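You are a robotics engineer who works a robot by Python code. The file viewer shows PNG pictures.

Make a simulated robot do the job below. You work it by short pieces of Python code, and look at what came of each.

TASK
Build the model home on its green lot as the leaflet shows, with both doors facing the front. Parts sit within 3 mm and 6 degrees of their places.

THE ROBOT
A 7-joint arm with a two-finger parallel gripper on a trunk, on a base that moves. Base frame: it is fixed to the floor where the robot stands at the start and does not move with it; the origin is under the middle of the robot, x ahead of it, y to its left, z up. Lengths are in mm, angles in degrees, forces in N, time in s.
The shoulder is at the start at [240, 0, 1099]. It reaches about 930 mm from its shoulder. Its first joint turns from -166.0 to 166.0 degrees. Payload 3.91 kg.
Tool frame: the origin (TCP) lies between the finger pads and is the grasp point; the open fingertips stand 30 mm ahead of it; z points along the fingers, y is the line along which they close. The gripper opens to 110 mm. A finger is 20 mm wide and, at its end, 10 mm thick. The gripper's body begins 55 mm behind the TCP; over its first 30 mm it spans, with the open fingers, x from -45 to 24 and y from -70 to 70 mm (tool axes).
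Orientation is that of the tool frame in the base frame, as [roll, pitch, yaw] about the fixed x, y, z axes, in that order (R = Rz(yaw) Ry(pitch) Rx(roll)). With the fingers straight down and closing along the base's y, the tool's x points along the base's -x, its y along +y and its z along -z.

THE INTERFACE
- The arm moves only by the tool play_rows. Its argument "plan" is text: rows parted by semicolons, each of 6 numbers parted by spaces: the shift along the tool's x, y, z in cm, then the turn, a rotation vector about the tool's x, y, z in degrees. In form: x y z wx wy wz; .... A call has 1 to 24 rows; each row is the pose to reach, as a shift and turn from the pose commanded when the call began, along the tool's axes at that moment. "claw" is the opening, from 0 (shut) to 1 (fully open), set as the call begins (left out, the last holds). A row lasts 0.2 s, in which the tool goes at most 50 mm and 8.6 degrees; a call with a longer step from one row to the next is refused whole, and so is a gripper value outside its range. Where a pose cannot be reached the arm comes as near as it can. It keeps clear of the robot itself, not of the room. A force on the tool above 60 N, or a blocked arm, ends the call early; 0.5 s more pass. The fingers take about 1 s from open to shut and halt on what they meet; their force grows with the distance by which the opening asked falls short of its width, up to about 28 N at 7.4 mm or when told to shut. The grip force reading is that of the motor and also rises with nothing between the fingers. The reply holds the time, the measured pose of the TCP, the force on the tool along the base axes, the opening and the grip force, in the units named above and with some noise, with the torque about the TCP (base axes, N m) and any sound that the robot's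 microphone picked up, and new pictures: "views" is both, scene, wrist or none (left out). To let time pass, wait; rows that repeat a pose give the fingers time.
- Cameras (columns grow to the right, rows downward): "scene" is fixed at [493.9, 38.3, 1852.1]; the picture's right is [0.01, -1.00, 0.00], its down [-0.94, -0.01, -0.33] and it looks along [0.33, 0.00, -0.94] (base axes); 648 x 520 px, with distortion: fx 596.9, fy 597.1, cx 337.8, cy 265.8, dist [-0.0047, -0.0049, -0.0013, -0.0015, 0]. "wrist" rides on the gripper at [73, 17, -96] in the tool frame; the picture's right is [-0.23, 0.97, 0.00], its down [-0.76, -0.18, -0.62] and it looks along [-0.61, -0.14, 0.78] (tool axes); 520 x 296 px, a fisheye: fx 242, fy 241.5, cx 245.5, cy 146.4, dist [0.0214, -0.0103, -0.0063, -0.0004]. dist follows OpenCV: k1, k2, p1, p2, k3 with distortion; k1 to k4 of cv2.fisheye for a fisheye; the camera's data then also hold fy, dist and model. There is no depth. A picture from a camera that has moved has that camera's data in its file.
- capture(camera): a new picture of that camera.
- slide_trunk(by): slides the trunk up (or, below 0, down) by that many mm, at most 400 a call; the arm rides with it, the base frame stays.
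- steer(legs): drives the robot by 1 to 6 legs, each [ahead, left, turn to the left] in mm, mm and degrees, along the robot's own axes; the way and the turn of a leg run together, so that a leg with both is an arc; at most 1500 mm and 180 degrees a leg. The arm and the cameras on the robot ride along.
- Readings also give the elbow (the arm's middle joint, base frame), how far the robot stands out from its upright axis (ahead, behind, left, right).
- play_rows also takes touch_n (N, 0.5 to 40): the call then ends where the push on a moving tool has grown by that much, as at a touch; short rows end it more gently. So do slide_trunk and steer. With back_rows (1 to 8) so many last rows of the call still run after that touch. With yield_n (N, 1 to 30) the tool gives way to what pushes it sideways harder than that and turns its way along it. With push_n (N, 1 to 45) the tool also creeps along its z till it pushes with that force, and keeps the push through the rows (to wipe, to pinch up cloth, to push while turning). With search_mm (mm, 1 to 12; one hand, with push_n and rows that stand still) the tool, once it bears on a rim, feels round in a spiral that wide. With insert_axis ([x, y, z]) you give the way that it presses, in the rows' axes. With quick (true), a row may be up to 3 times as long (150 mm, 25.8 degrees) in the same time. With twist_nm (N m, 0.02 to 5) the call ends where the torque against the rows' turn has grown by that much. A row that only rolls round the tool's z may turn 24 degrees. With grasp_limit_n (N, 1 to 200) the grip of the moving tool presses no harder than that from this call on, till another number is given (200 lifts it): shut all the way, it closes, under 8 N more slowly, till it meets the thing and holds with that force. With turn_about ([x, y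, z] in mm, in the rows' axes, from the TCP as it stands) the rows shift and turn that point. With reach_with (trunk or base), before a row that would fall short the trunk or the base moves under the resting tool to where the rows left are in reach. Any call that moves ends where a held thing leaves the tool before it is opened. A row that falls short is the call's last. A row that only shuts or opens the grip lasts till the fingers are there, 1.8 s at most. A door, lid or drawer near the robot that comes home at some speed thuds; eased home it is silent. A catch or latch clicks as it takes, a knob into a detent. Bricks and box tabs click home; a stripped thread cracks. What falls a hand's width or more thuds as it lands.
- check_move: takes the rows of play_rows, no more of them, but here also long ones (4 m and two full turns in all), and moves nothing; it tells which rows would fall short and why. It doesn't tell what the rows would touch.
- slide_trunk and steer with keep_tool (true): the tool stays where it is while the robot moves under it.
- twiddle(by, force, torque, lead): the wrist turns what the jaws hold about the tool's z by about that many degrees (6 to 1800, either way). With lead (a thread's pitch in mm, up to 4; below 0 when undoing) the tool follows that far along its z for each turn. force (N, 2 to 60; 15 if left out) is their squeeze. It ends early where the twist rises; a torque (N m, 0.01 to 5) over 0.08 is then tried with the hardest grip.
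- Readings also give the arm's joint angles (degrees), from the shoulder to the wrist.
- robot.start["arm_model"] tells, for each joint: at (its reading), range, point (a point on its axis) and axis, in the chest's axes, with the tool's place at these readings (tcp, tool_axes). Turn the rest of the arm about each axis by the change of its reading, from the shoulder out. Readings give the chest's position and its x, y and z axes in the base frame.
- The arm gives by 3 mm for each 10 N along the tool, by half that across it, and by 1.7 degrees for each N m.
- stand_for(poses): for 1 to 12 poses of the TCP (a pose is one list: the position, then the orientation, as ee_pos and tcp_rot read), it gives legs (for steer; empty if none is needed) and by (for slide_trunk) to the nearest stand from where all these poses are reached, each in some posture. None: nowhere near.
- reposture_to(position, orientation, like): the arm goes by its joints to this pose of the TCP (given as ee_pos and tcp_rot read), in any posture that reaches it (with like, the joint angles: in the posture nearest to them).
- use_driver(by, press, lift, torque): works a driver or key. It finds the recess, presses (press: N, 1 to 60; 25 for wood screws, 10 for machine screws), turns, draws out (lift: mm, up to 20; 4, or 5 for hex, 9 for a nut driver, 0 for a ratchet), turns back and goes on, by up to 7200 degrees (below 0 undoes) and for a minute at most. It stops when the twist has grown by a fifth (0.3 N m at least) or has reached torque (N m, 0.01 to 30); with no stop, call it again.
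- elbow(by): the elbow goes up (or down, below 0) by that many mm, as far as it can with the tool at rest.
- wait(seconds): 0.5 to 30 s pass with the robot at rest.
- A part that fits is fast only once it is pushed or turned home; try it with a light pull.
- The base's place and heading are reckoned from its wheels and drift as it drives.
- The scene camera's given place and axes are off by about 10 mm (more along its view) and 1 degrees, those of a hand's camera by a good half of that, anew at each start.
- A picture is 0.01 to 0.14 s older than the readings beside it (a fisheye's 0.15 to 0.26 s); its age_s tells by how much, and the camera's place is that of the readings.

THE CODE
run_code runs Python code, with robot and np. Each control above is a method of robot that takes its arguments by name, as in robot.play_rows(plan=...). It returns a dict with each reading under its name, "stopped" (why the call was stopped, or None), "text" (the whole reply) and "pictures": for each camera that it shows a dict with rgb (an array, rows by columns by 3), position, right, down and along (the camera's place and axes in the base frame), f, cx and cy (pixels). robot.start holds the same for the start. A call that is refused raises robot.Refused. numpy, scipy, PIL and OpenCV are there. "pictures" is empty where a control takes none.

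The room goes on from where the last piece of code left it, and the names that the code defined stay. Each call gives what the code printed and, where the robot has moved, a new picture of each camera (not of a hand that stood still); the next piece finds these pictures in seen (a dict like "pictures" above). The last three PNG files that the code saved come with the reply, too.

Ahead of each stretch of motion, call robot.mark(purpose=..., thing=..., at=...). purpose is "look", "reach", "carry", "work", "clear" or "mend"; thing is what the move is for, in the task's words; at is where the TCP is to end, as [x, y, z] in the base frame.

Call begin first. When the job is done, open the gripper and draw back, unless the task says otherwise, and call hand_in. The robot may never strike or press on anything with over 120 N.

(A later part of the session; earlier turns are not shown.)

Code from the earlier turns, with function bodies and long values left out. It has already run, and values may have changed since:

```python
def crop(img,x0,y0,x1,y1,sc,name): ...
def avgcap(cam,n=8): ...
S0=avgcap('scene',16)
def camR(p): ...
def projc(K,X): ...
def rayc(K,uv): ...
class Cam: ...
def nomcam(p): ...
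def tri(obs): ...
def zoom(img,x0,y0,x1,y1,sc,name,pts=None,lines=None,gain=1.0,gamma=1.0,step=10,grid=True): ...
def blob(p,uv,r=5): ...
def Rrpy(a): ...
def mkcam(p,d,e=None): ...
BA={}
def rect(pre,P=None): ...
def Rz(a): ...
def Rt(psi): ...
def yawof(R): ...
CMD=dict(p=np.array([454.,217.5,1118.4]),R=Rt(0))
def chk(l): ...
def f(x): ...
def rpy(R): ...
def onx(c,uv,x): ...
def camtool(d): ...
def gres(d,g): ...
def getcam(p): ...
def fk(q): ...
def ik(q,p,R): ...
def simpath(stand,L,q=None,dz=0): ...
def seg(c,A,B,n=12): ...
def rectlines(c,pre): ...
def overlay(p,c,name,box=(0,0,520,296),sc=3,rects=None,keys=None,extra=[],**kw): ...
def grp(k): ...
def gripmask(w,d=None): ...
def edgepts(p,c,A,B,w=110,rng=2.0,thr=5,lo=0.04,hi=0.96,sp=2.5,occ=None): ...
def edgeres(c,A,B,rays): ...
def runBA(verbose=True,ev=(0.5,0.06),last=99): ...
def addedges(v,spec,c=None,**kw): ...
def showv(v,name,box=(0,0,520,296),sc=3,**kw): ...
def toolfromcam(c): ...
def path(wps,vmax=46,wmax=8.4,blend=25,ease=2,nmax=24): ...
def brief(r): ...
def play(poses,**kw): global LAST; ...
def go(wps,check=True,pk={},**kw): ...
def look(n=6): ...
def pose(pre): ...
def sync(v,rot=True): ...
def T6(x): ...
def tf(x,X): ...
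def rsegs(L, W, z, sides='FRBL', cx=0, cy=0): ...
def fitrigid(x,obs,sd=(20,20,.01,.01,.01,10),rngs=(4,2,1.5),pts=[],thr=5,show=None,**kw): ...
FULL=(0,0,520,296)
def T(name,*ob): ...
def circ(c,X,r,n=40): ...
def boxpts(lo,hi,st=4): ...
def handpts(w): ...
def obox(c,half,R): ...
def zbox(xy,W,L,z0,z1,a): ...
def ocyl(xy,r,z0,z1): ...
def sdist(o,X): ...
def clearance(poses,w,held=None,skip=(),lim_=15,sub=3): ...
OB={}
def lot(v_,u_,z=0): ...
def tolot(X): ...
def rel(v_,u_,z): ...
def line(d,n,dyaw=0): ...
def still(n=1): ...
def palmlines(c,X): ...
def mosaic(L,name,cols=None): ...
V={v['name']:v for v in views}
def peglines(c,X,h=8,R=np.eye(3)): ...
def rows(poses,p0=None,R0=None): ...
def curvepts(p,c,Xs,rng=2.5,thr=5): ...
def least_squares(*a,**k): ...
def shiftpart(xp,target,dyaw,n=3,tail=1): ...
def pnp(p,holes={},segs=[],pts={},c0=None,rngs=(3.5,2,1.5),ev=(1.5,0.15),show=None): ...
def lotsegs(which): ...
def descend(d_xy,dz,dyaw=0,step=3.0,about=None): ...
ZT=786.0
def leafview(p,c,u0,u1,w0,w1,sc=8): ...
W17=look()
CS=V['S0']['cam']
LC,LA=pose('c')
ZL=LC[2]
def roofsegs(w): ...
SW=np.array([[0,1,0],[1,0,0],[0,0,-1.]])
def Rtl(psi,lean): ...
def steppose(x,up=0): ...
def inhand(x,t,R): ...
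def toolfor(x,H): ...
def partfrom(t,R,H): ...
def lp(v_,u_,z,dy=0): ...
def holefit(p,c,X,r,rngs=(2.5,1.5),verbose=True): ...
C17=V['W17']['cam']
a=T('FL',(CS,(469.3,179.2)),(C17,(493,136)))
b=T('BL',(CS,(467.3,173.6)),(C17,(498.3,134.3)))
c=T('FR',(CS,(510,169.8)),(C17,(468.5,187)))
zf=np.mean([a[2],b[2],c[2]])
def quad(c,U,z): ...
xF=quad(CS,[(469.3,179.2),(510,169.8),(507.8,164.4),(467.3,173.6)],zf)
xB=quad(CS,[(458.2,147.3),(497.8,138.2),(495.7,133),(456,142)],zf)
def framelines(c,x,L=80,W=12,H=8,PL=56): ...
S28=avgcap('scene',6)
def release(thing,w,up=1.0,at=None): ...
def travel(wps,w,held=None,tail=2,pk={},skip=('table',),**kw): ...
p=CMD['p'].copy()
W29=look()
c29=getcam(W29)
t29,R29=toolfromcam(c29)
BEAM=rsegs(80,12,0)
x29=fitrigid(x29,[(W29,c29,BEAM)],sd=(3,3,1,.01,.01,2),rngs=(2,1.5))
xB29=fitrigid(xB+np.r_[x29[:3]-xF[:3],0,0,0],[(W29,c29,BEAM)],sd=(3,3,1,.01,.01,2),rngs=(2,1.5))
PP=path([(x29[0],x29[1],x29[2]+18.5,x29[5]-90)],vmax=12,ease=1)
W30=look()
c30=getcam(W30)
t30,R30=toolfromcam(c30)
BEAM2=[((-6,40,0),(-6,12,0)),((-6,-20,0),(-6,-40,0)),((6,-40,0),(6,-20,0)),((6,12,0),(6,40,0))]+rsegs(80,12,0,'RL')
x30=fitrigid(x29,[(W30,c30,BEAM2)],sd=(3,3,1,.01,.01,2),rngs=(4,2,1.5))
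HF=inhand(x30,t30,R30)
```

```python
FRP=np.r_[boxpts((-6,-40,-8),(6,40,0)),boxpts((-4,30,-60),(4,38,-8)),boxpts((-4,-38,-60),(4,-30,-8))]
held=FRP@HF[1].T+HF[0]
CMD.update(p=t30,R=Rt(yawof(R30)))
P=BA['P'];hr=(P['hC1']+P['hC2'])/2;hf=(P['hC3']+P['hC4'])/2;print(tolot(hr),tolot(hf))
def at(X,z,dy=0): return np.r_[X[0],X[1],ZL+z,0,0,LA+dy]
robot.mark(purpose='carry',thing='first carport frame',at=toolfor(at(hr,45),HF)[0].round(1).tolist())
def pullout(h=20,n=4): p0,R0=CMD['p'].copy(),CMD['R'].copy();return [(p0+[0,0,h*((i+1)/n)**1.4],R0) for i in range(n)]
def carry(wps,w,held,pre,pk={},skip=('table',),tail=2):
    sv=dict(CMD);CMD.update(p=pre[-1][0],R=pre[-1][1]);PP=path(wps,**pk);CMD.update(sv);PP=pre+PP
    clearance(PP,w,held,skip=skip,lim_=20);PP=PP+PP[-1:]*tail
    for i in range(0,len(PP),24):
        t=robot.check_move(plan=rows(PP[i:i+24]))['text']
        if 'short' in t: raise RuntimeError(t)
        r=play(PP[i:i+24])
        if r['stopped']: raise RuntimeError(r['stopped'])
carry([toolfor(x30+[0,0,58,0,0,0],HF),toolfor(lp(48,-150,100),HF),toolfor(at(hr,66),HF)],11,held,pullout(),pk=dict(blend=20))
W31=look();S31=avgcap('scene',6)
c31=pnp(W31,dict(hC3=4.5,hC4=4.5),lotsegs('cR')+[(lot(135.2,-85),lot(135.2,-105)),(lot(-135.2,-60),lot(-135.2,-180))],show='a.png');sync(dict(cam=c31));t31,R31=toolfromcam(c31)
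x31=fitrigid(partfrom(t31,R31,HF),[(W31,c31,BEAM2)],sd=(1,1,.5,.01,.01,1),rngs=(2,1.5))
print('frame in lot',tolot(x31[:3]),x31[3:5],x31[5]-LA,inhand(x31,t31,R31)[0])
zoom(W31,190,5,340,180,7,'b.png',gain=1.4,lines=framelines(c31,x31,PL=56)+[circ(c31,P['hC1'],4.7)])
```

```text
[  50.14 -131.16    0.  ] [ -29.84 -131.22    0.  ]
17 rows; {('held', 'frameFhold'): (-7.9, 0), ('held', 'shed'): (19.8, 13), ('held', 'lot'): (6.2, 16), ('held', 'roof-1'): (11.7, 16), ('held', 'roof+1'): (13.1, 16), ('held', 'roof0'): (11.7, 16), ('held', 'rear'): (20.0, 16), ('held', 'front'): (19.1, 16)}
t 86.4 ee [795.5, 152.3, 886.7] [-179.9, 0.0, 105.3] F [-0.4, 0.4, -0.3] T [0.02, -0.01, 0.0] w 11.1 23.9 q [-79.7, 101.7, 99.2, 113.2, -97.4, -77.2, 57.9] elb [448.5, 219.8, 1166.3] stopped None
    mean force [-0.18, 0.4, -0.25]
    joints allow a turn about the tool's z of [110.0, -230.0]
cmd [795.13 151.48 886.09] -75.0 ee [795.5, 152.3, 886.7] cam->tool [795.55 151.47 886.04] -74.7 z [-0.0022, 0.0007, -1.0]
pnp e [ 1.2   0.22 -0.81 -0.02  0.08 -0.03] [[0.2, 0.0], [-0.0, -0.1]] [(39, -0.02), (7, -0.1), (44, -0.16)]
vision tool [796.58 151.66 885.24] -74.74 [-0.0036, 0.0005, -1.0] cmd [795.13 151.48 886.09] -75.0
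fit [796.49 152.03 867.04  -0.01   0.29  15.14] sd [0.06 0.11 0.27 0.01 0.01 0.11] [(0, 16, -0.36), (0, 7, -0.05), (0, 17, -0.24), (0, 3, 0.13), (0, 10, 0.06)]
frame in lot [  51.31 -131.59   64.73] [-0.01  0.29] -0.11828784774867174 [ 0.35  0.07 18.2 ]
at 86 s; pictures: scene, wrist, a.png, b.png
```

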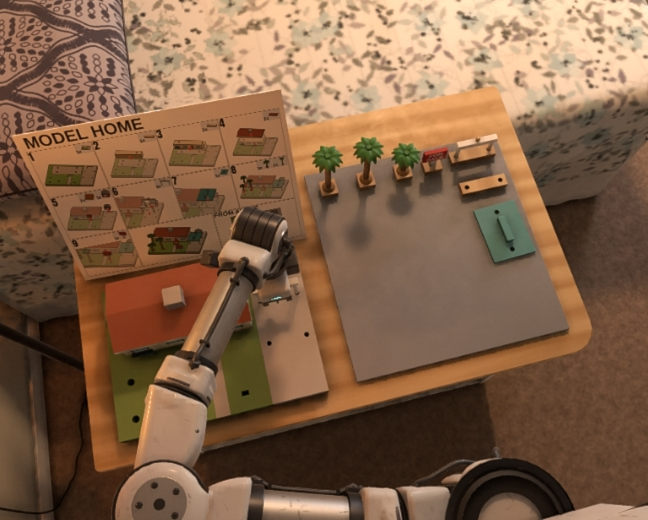

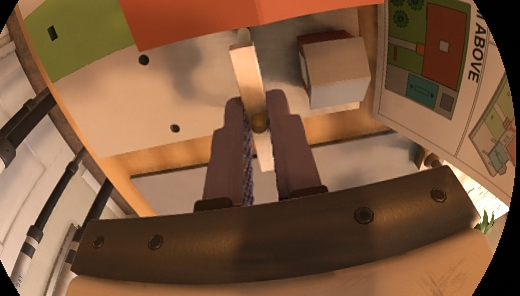

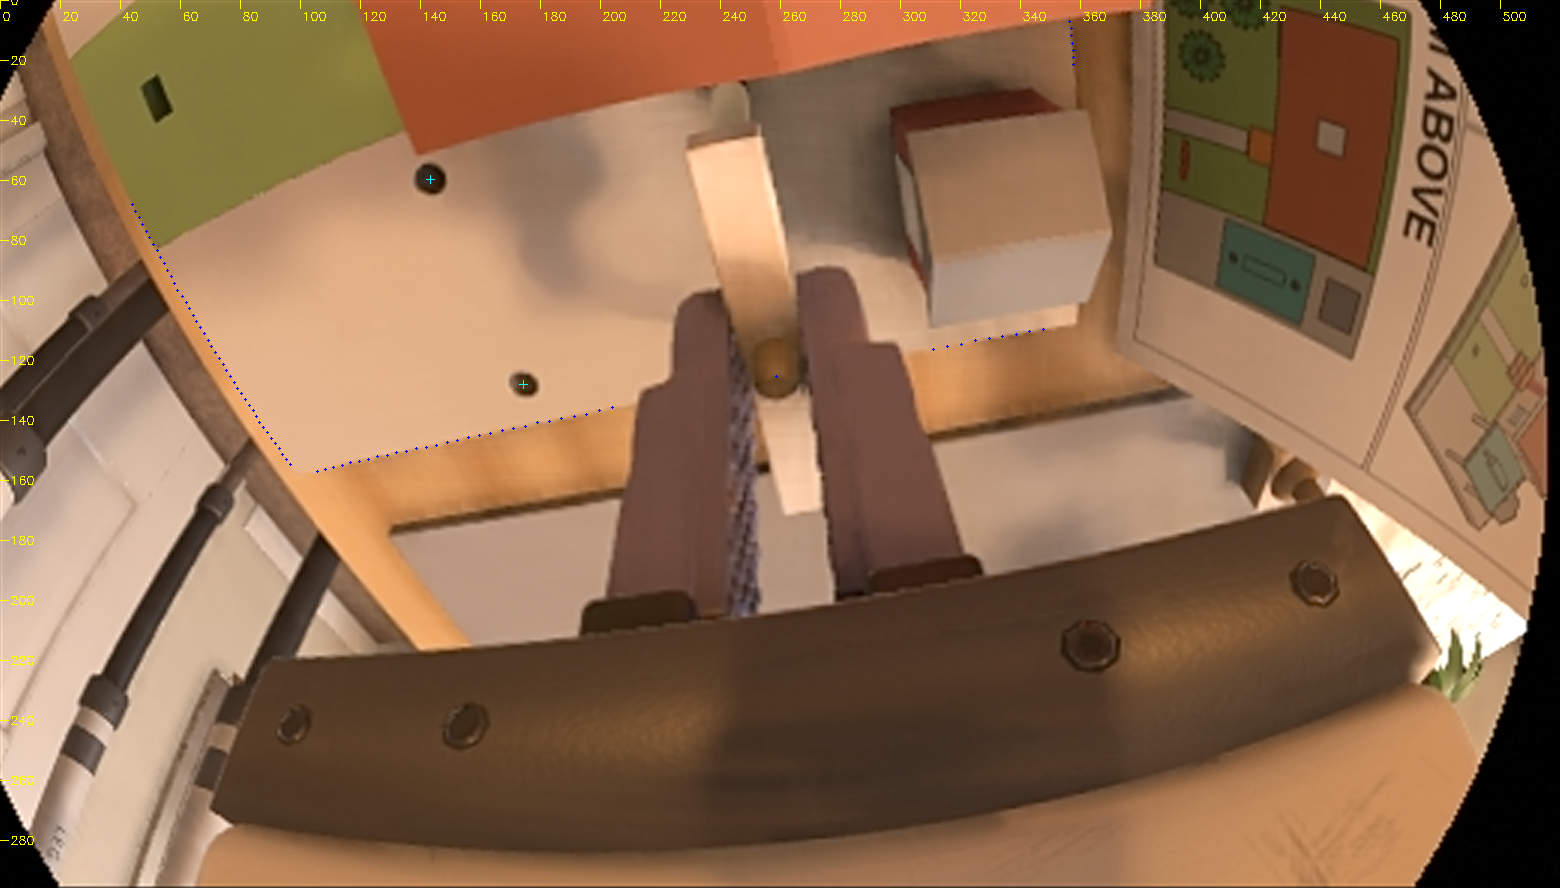

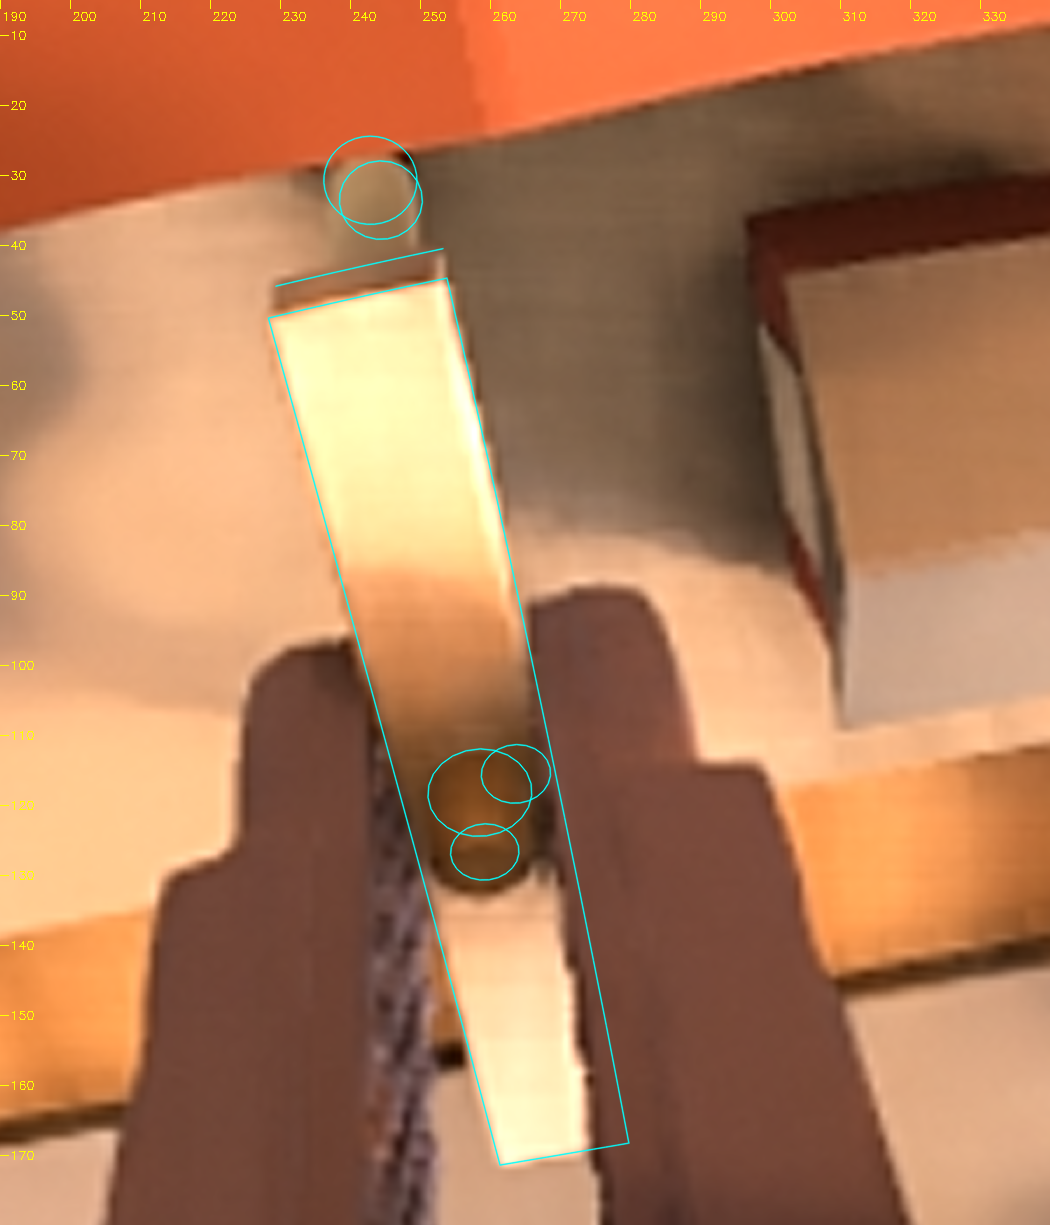

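```python
d=Rz(LA)@[-0.6,0.3,0]
PP=descend(d,21.5,0.1,step=2.2)
r=play(PP+PP[-1:],touch_n=7)
W32=look()
c32=pnp(W32,dict(hC3=4.5,hC4=4.5),lotsegs('cR')+[(lot(-135.2,-60),lot(-135.2,-180))]);t32,R32=toolfromcam(c32)
x32=fitrigid(partfrom(t32,R32,HF),[(W32,c32,BEAM2)],sd=(1,1,1,.01,.01,1),rngs=(3,2,1.5),show={0:('b.png',(190,5,340,180),6)})
print('frame in lot',tolot(x32[:3]),x32[3:5],x32[5]-LA,inhand(x32,t32,R32)[0])
```

```text
t 89.0 ee [794.9, 152.4, 866.0] [-179.9, 0.1, 105.3] F [0.8, -3.0, 3.3] T [-0.07, 0.02, 0.04] w 11.1 23.7 q [-79.3, 99.8, 101.0, 112.9, -95.1, -76.2, 57.6] elb [451.2, 223.2, 1154.1] stopped None
    joints allow a turn about the tool's z of [110.0, -230.0]
cmd [795.92 151.79 863.74] -74.64 ee [794.9, 152.4, 866.0] cam->tool [796.25 152.48 866.27] -74.63 z [-0.0022, -0.0023, -1.0]
pnp e [ 0.1   0.24 -0.05 -0.02  0.03 -0.08] [[0.1, 0.0], [-0.0, -0.1]] [(40, -0.01), (46, -0.06)]
fit [796.17 152.88 847.94  -0.2    0.29  15.13] sd [0.05 0.12 0.31 0.01 0.01 0.1 ] [(0, 16, -0.25), (0, 7, -0.01), (0, 17, -0.25), (0, 3, 0.13), (0, 10, 0.06)]
frame in lot [  51.22 -130.68   45.62] [-0.2   0.29] -0.12784805019203738 [ 0.26  0.07 18.31]
at 89 s; pictures: scene, wrist, b.png
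```

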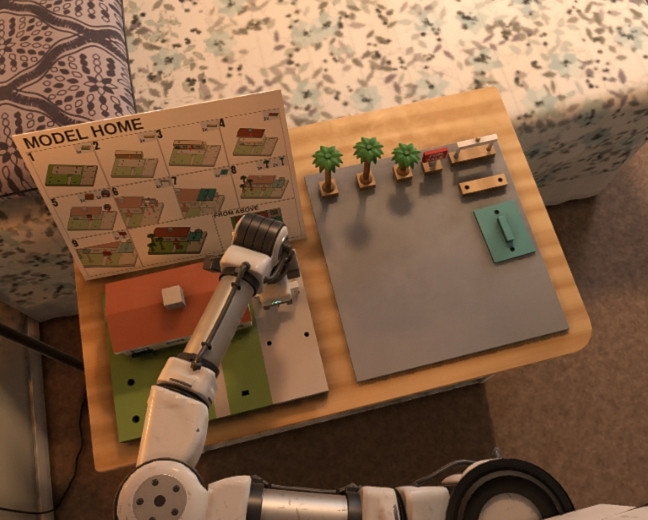

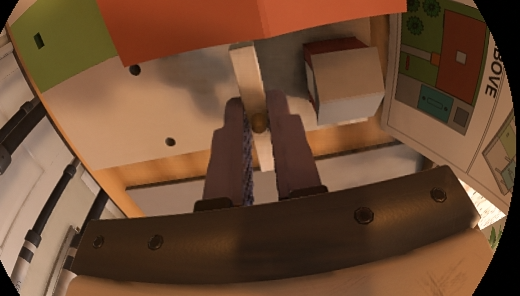

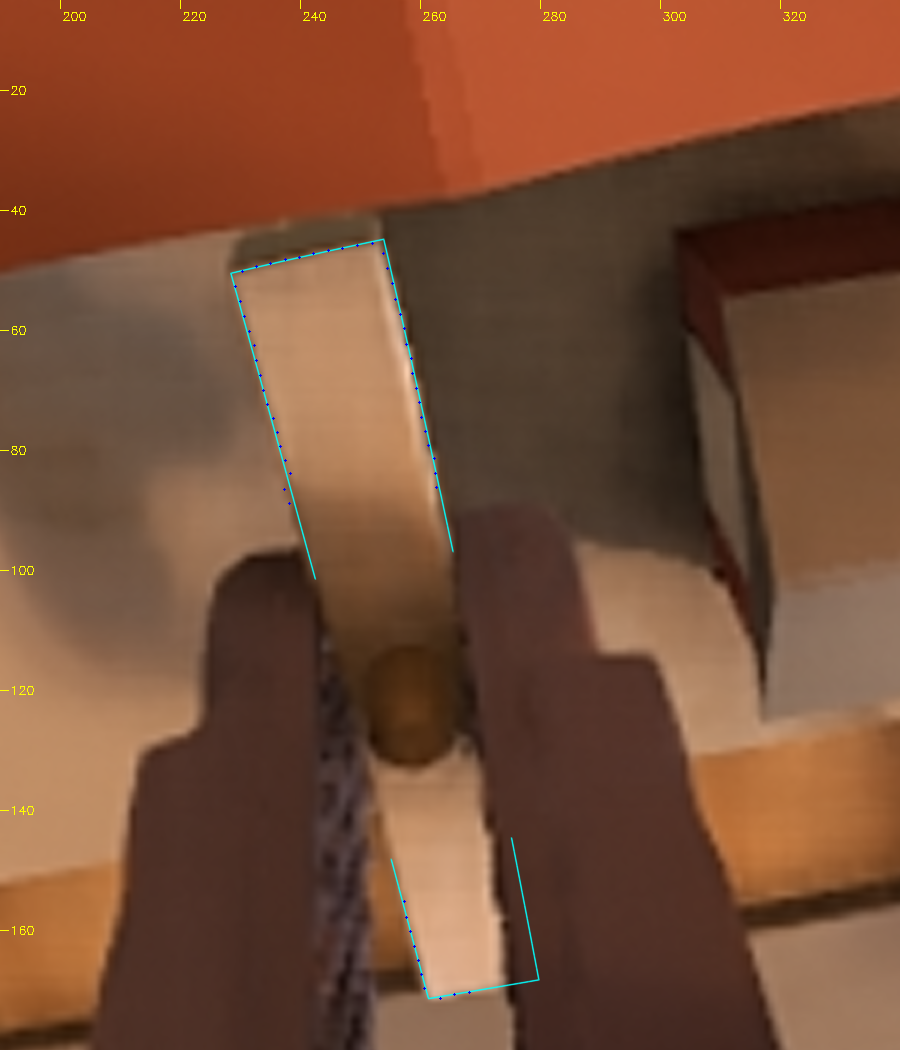

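```python
OB['frame1']=zbox(hr,12,80,ZL,ZL+46,LA);OB['frame1peg']=ocyl(hr,4,ZL+46,ZL+56)
CMD.update(p=np.r_[t32[:2],CMD['p'][2]])
release('first carport frame',26,up=1.5)
p=CMD['p'].copy();xB=(xB+xB29)/2;xB[2]=847.8
robot.mark(purpose='reach',thing='second carport frame',at=[float(xB[0]),float(xB[1]),866.])
travel([(p[0],p[1],918,-74.7),(xB[0]-8,xB[1]+12,920,xB[5]-90),(xB[0],xB[1],897,xB[5]-90)],26,pk=dict(blend=20))
W33=look();c33=getcam(W33);t33,R33=toolfromcam(c33)
x33=fitrigid(xB,[(W33,c33,BEAM)],sd=(3,3,1,.01,.01,2),rngs=(5,2,1.5))
zoom(W33,170,0,350,170,6,'a.png',lines=framelines(c33,x33,PL=45.2))
```

```text
t 89.9 ee [794.9, 153.0, 865.5] [180.0, -0.1, 105.3] F [0.2, -0.1, 0.1] T [0.02, 0.03, 0.01] w 26.0 0.0 q [-79.4, 99.9, 101.0, 113.1, -94.8, -76.1, 57.5] elb [451.8, 223.0, 1154.7] stopped None
    mean force [0.2, -0.93, -0.47]
    joints allow a turn about the tool's z of [110.0, -230.0]
14 rows; {('f+', 'shed'): (11.2, 0), ('f+', 'frame1'): (8.1, 0), ('f+', 'frame1peg'): (10.1, 0), ('f-', 'frame1'): (5.9, 0), ('f-', 'frame1peg'): (7.8, 1), ('f+', 'frameBpeg'): (12.9, 13), ('f-', 'frameBpeg'): (12.7, 13)}
t 93.3 ee [1101.1, -217.7, 897.9] [-179.9, -0.2, 105.3] F [-0.4, 0.2, 0.6] T [-0.02, 0.01, -0.03] w 26.0 0.1 q [-6.5, 96.8, 101.4, 58.6, -101.7, -84.1, 38.9] elb [786.8, -36.0, 1135.6] stopped None
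    mean force [0.44, -0.26, -0.32]
    joints allow a turn about the tool's z of [130.0, -210.0]
cmd [1102.75 -215.8   897.  ] -74.41 ee [1101.1, -217.7, 897.9] cam->tool [1099.67 -218.93  896.56] -74.69 z [-0.0011, 0.0018, -1.0]
fit [1101.56 -216.78  846.13   -0.      0.     15.43] sd [0.04 0.12 0.29 0.01 0.01 0.09] [(0, 42, -0.23), (0, 6, 0.07), (0, 40, -0.13), (0, 8, 0.05)]
at 93 s; pictures: scene, wrist, a.png
```

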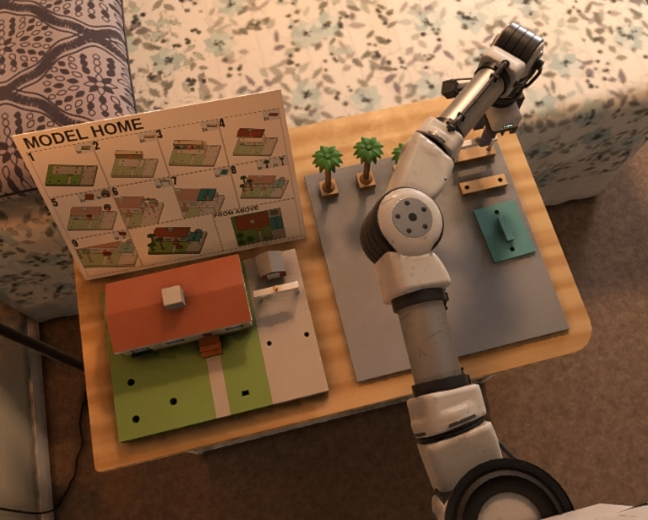

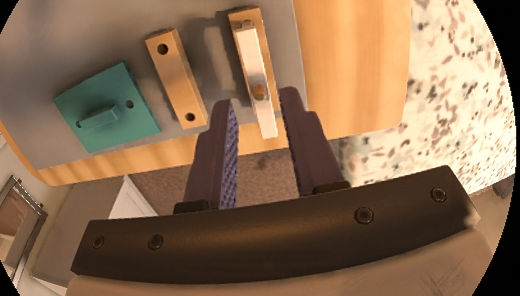

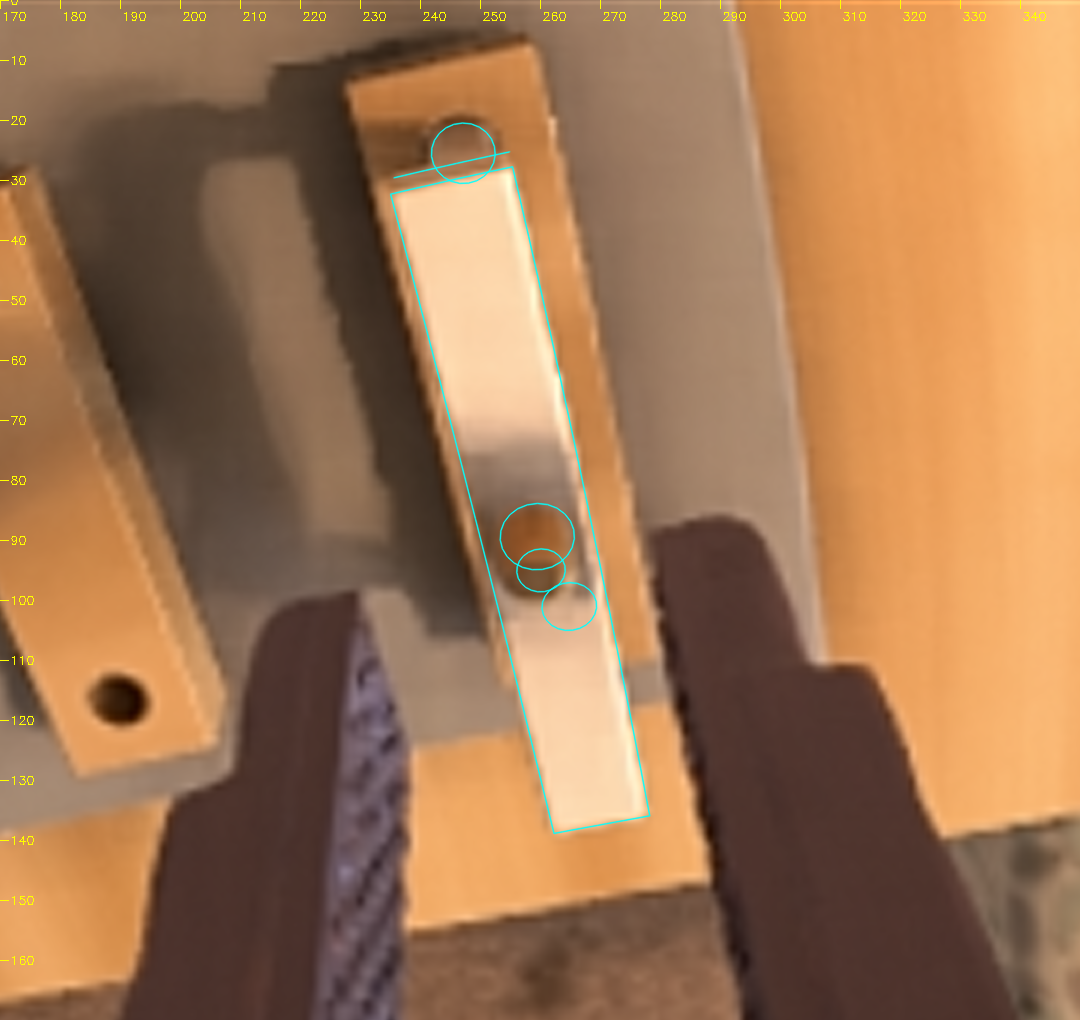

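```python
for k in('frameB','frameBpeg'): OB.pop(k)
CMD.update(p=t33,R=Rt(yawof(R33)))
PP=path([(x33[0]-0.3,x33[1]-0.3,x33[2]+18.5,x33[5]-90)],vmax=12,ease=1)
r=play(PP+PP[-1:])
r=play(still(2),claw=0)
W34=look();c34=getcam(W34);t34,R34=toolfromcam(c34)
x34=fitrigid(partfrom(t34,R34,HF)*[1,1,1,0,0,1],[(W34,c34,BEAM2)],sd=(3,3,1,.01,.01,2),rngs=(4,2,1.5));HF2=inhand(x34,t34,R34);print(HF2)
zoom(W34,190,10,340,180,6,'a.png',lines=framelines(c34,x34,PL=45.2))
```

```text
t 94.5 ee [1102.5, -215.1, 865.2] [-179.9, -0.2, 105.3] F [-0.1, 0.2, -0.4] T [0.02, 0.02, 0.0] w 26.0 0.1 q [-6.3, 93.8, 102.0, 57.7, -99.6, -82.1, 39.3] elb [792.1, -39.4, 1116.6] stopped None
    joints allow a turn about the tool's z of [130.0, -210.0]
t 96.1 ee [1102.6, -215.3, 865.2] [-179.9, -0.2, 105.3] F [0.8, 0.2, -0.3] T [-0.01, -0.01, -0.01] w 10.8 24.6 q [-6.3, 93.8, 101.9, 57.7, -99.5, -82.1, 39.3] elb [791.9, -34.8, 1115.4] stopped None
    mean force [-0.04, -0.15, -0.02]
    joints allow a turn about the tool's z of [130.0, -210.0]
cmd [1101.26 -217.08  864.63] -74.57 ee [1102.6, -215.3, 865.2] cam->tool [1101.41 -216.11  866.98] -74.68 z [-0.0008, 0.0029, -1.0]
fit [1101.58 -215.64  849.54    0.      0.     15.84] sd [0.05 0.11 0.27 0.01 0.01 0.1 ] [(0, 16, 0.18), (0, 9, -0.04), (0, 17, 0.01), (0, 3, -0.06), (0, 10, -0.01)]
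(array([ 0.36,  0.29, 17.44]), array([[ 0.01,  1.  ,  0.  ],
       [ 1.  , -0.01, -0.  ],
       [-0.  ,  0.  , -1.  ]]))
at 96 s; pictures: scene, wrist, a.png
```

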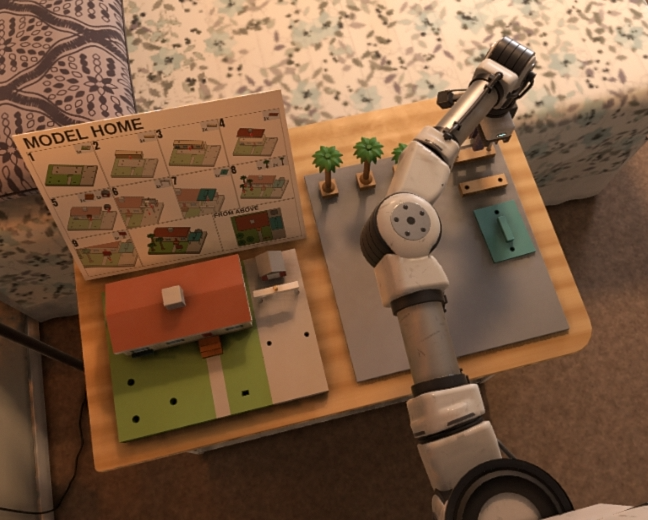

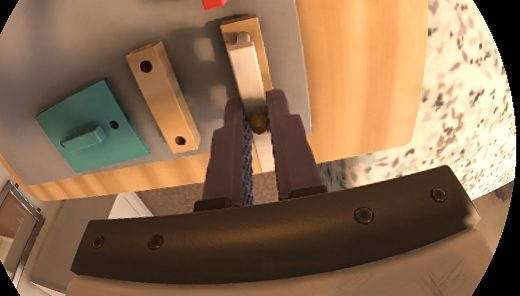

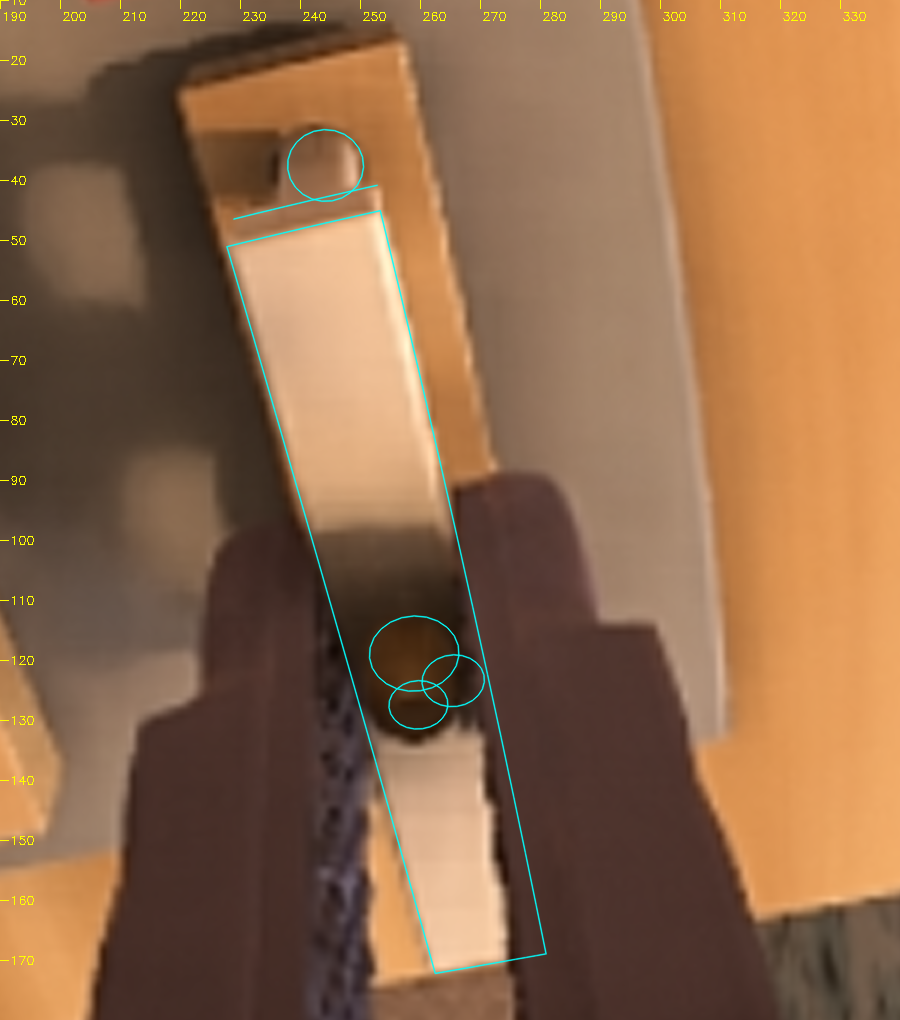

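```python
HF2=(HF2[0]*[1,0.3,1]+[0,0,0.4],SW.T.copy())
held=FRP@HF2[1].T+HF2[0]
robot.mark(purpose='carry',thing='second carport frame',at=toolfor(at(hf,45.5),HF2)[0].round(1).tolist())
p=CMD['p'].copy()
carry([(p+[0,0,58],CMD['R']),toolfor(lp(110,-430,103),HF2),toolfor(lp(-32,-152,96),HF2),toolfor(at(hf,66),HF2)],11,held,pullout(),pk=dict(blend=22))
W35=look();S35=avgcap('scene',6)
LSEG=lotsegs('cR')+[(lot(-135.2,-60),lot(-135.2,-180))]+lotsegs('dF')
c35=pnp(W35,{},LSEG,show='a.png');sync(dict(cam=c35));t35,R35=toolfromcam(c35)
x35=fitrigid(partfrom(t35,R35,HF2),[(W35,c35,BEAM2)],sd=(1,1,.5,.01,.01,1),rngs=(2,1.5))
print('frame in lot',tolot(x35[:3]),x35[3:5],x35[5]-LA,inhand(x35,t35,R35)[0])
zoom(W35,190,5,380,180,7,'b.png',gain=1.4,lines=framelines(c35,x35,PL=56)+[circ(c35,P[k],4.7) for k in('hC3','hC1','hC2')])
```

```text
19 rows; {('held', 'frameBhold'): (-7.9, 1), ('held', 'sign'): (11.0, 6), ('held', 'lot'): (6.2, 18)}
t 100.4 ee [717.2, 131.3, 887.0] [-179.9, -0.2, 105.3] F [-0.3, 1.1, -0.2] T [-0.03, 0.01, 0.02] w 10.8 23.7 q [-91.7, 103.0, 97.9, 127.2, -95.7, -76.1, 55.6] elb [377.5, 212.5, 1173.9] stopped None
    mean force [0.77, 0.56, -0.29]
    joints allow a turn about the tool's z of [110.0, -180.0]
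cmd [718.12 130.66 886.15] -74.74 ee [717.2, 131.3, 887.0] cam->tool [718.9  131.34 887.51] -74.74 z [-0.0012, 0.0025, -1.0]
pnp e [-0.37  0.34 -0.01 -0.    0.01 -0.03] [] [(36, -0.01), (51, -0.02), (60, -0.0)]
vision tool [718.48 131.67 887.5 ] -74.77 [-0.0014, 0.0024, -1.0] cmd [718.12 130.66 886.15] -74.74
fit [718.56 131.96 869.43   0.15   0.04  15.35] sd [0.06 0.11 0.3  0.01 0.01 0.11] [(0, 16, -0.53), (0, 8, -0.14), (0, 17, -0.24), (0, 3, 0.29), (0, 10, 0.05)]
frame in lot [ -29.16 -130.44   67.12] [0.15 0.04] 0.0904926449012553 [ 0.21  0.17 18.07]
at 100 s; pictures: scene, wrist, a.png, b.png
```

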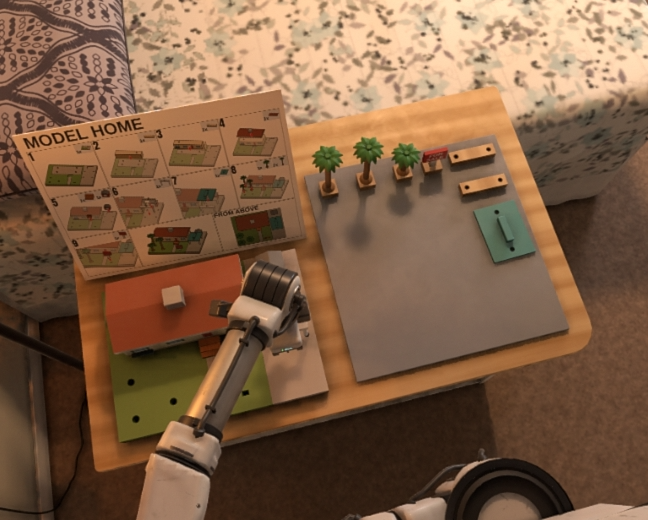

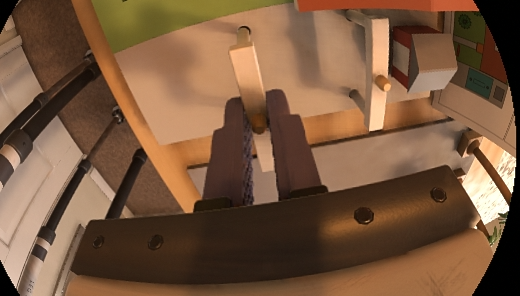

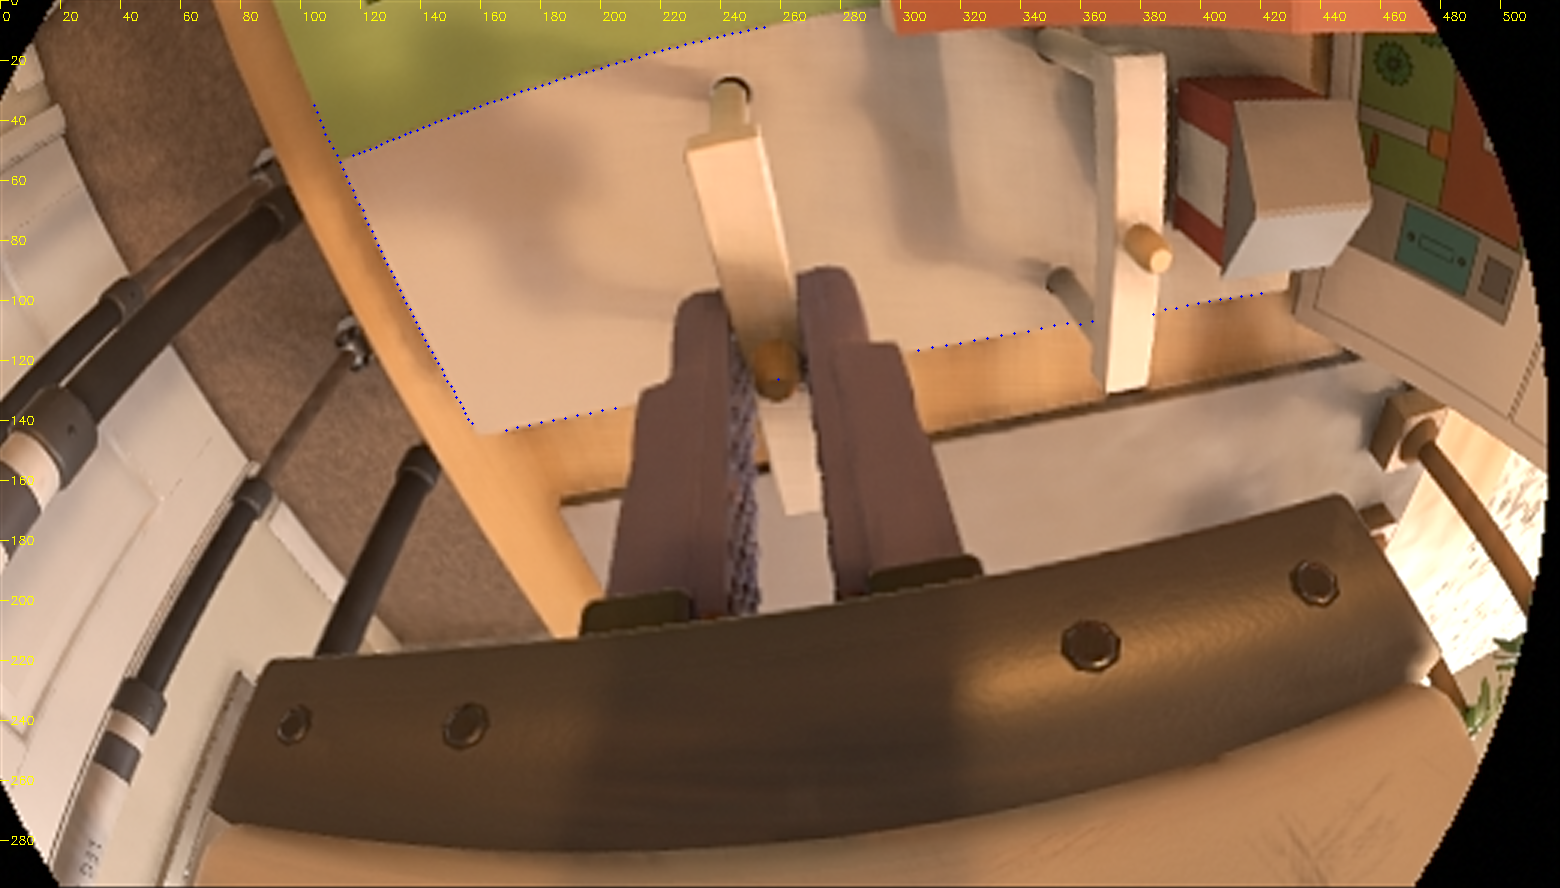

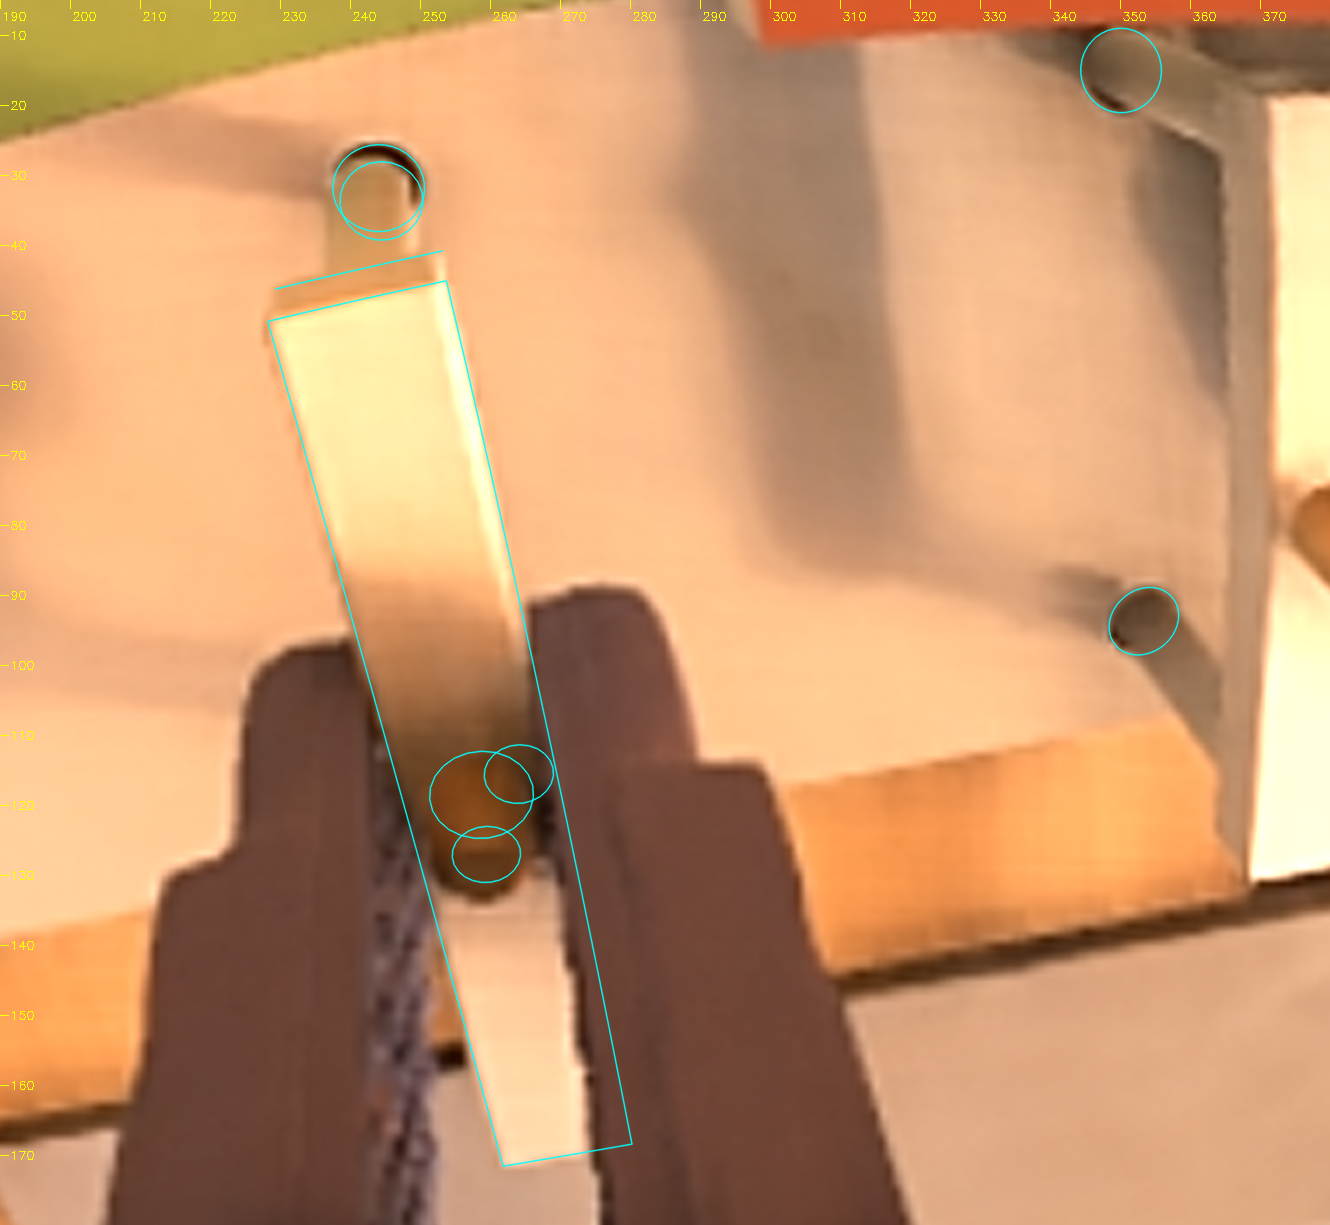

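```python
d=Rz(LA)@[-0.1,-0.8,0]
PP=descend(d,23.0,0,step=2.3)
r=play(PP+PP[-1:],touch_n=7)
W36=look()
c36=pnp(W36,{},LSEG);t36,R36=toolfromcam(c36)
x36=fitrigid(partfrom(t36,R36,HF2),[(W36,c36,BEAM2)],sd=(1,1,1,.01,.01,1),rngs=(3,2,1.5))
print('frame in lot',tolot(x36[:3]),x36[3:5],x36[5]-LA,inhand(x36,t36,R36)[0])
# teal roof from earlier pictures
mosaic([(W30,70,40,220,170,6,dict(gain=1.4)),(W34,30,70,160,180,6,dict(gain=1.4))],'a.png')
```

```text
t 103.0 ee [718.5, 130.0, 866.6] [180.0, -0.2, 105.3] F [0.3, -1.3, 5.0] T [-0.01, 0.05, 0.03] w 10.8 23.4 q [-91.0, 101.2, 100.5, 127.1, -92.6, -75.0, 54.9] elb [376.2, 214.9, 1161.6] stopped None
    joints allow a turn about the tool's z of [110.0, -220.0]
cmd [718.6  130.87 864.5 ] -74.77 ee [718.5, 130.0, 866.6] cam->tool [717.86 130.32 866.8 ] -74.69 z [0.0009, 0.0054, -1.0]
pnp e [ 0.52  0.96 -0.77 -0.   -0.01 -0.  ] [] [(36, -0.03), (55, 0.0), (60, 0.0)]
fit [718.45 131.6  847.85   0.28  -0.13  15.37] sd [0.06 0.13 0.37 0.01 0.01 0.1 ] [(0, 16, -0.38), (0, 8, -0.03), (0, 17, -0.16), (0, 3, 0.38), (0, 10, 0.02)]
frame in lot [ -29.36 -130.76   45.54] [ 0.28 -0.13] 0.10848399558176602 [ 0.2   0.11 18.18]
at 103 s; pictures: scene, wrist, a.png
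```

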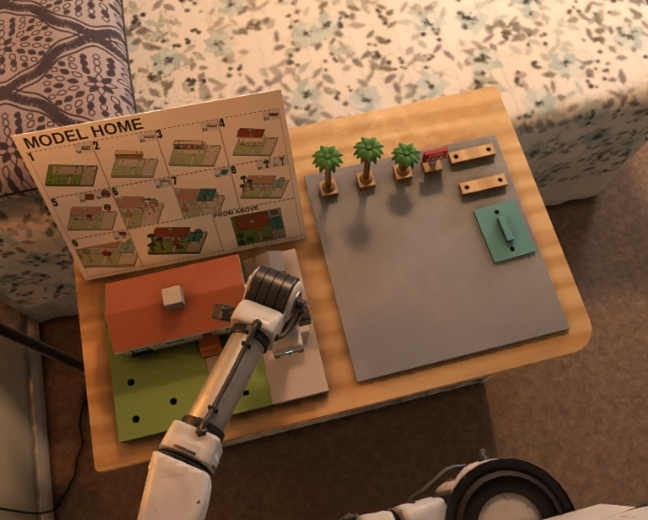

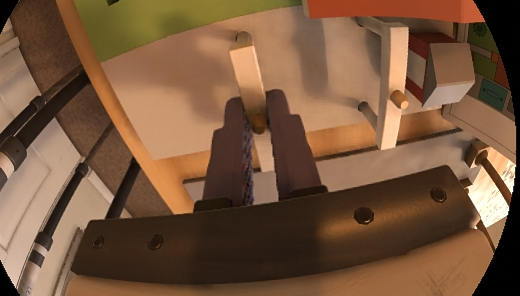

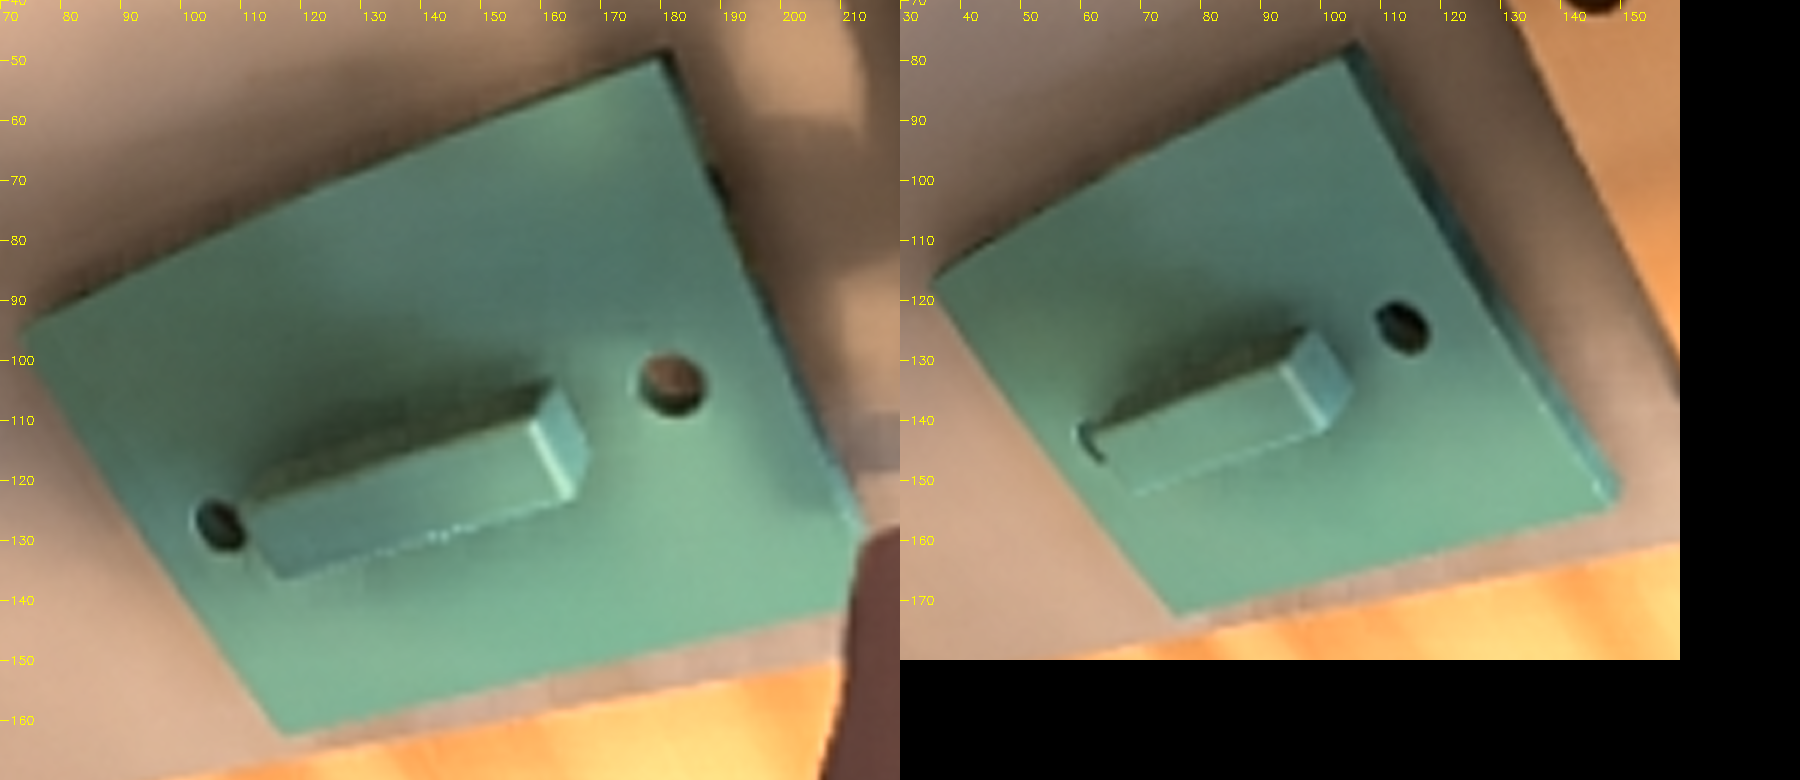

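```python
a=T('hB',(c30,(182,104)),(c34,(113.7,124.6)),(CS,(496.3,211.5)));b=T('hF',(c30,(106.7,127.6)),(CS,(511.9,248.6)))
T('ribBL',(c30,(158.3,109.7)),(c34,(93.3,130.7)));T('ribBR',(c30,(165,123.3)),(c34,(101,142)));T('ribFR',(c30,(117,136.6)),(c34,(68.6,152.5)))
for nm,u,w in[('BL',(180,49.5),(103,79)),('FL',(73,95),(35,117)),('FR',(117.5,163),(76,173.3))]: T(nm,(c30,u),(c34,w))
zt=(a[2]+b[2])/2
xT=quad(c34,[(35,117),(76,173.3),(148,154.7),(103,79)],zt);print(xT,np.linalg.norm(a-b))
quad(CS,[(494.8,262),(535.3,250.6),(513,198.7),(473,210)],zt)
OB['frame2']=zbox(hf,12,80,ZL,ZL+46,LA);OB['frame2peg']=ocyl(hf,4,ZL+46,ZL+56)
release('second carport frame',26,up=1.5)
p=CMD['p'].copy()
robot.mark(purpose='reach',thing='carport roof',at=[float(xT[0]),float(xT[1]),826.])
travel([(p[0],p[1],915,-72),(*lot(10,-280,105),-35),(xT[0],xT[1]+5,885,xT[5]-3),(xT[0],xT[1],856,xT[5])],26,pk=dict(blend=20))
W37=look();S37=avgcap('scene',8);c37=getcam(W37);t37,R37=toolfromcam(c37)
zoom(W37,*FULL,3,'a.png',lines=[seg(c37,tf(xT,A),tf(xT,B)) for A,B in rsegs(84,108,0)+rsegs(12,50,12)]+[circ(c37,tf(xT,(q,0,0)),4.7) for q in(-40,40)])
```

```text
hB [ 978.28 -257.34  795.07] [array([-0.3,  0.3]), array([-0.1, -1. ]), array([ 0.3, -0.2])]
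hF [ 902.3  -281.7   793.96] [array([-0.1, -0.2]), array([ 0.1, -0. ])]
ribBL [ 963.21 -255.47  807.81] [array([0.2, 0.7]), array([-0.2, -0.6])]
ribBR [ 966.37 -268.46  806.91] [array([0.2, 0.9]), array([-0.2, -0.8])]
ribFR [ 920.43 -281.83  808.4 ] [array([0.2, 0.9]), array([-0.2, -0.8])]
BL [ 981.36 -212.63  796.99] [array([0.1, 0.5]), array([-0.1, -0.4])]
FL [ 877.96 -246.17  796.56] [array([0.3, 0.7]), array([-0.3, -0.6])]
FR [ 902.28 -324.19  797.09] [array([0.1, 0.7]), array([-0.1, -0.6])]
size 83.2 110.5
[ 939.57 -270.9   794.52    0.      0.     17.71] 79.7960851067602
size 82.4 112.0
t 103.7 ee [718.4, 130.1, 866.6] [180.0, -0.2, 105.3] F [0.4, -0.8, -0.6] T [-0.03, -0.03, 0.01] w 25.9 0.0 q [-91.0, 101.2, 100.5, 127.1, -92.6, -75.0, 54.9] elb [376.2, 214.9, 1161.6] stopped None
    mean force [0.12, 0.39, 0.28]
    joints allow a turn about the tool's z of [110.0, -220.0]
15 rows; {('f+', 'frame2'): (7.3, 0), ('f+', 'frame2peg'): (9.4, 0), ('f-', 'frame2'): (6.5, 0), ('f-', 'frame2peg'): (8.6, 1)}
t 107.5 ee [939.8, -272.0, 856.3] [179.9, -0.2, -162.4] F [-0.1, 0.0, -0.3] T [-0.02, -0.02, 0.0] w 25.9 0.0 q [-17.2, 103.0, 106.9, 100.0, -100.6, -71.4, -81.9] elb [759.4, 22.6, 1167.9] stopped None
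    mean force [0.45, -0.14, -0.1]
    joints allow a turn about the tool's z of [250.0, -100.0]
cmd [ 939.57 -270.9   856.  ] 17.71 ee [939.8, -272.0, 856.3] cam->tool [ 938.6  -270.39  855.1 ] 17.68 z [-0.0054, -0.0006, -1.0]
at 108 s; pictures: scene, wrist, a.png
```

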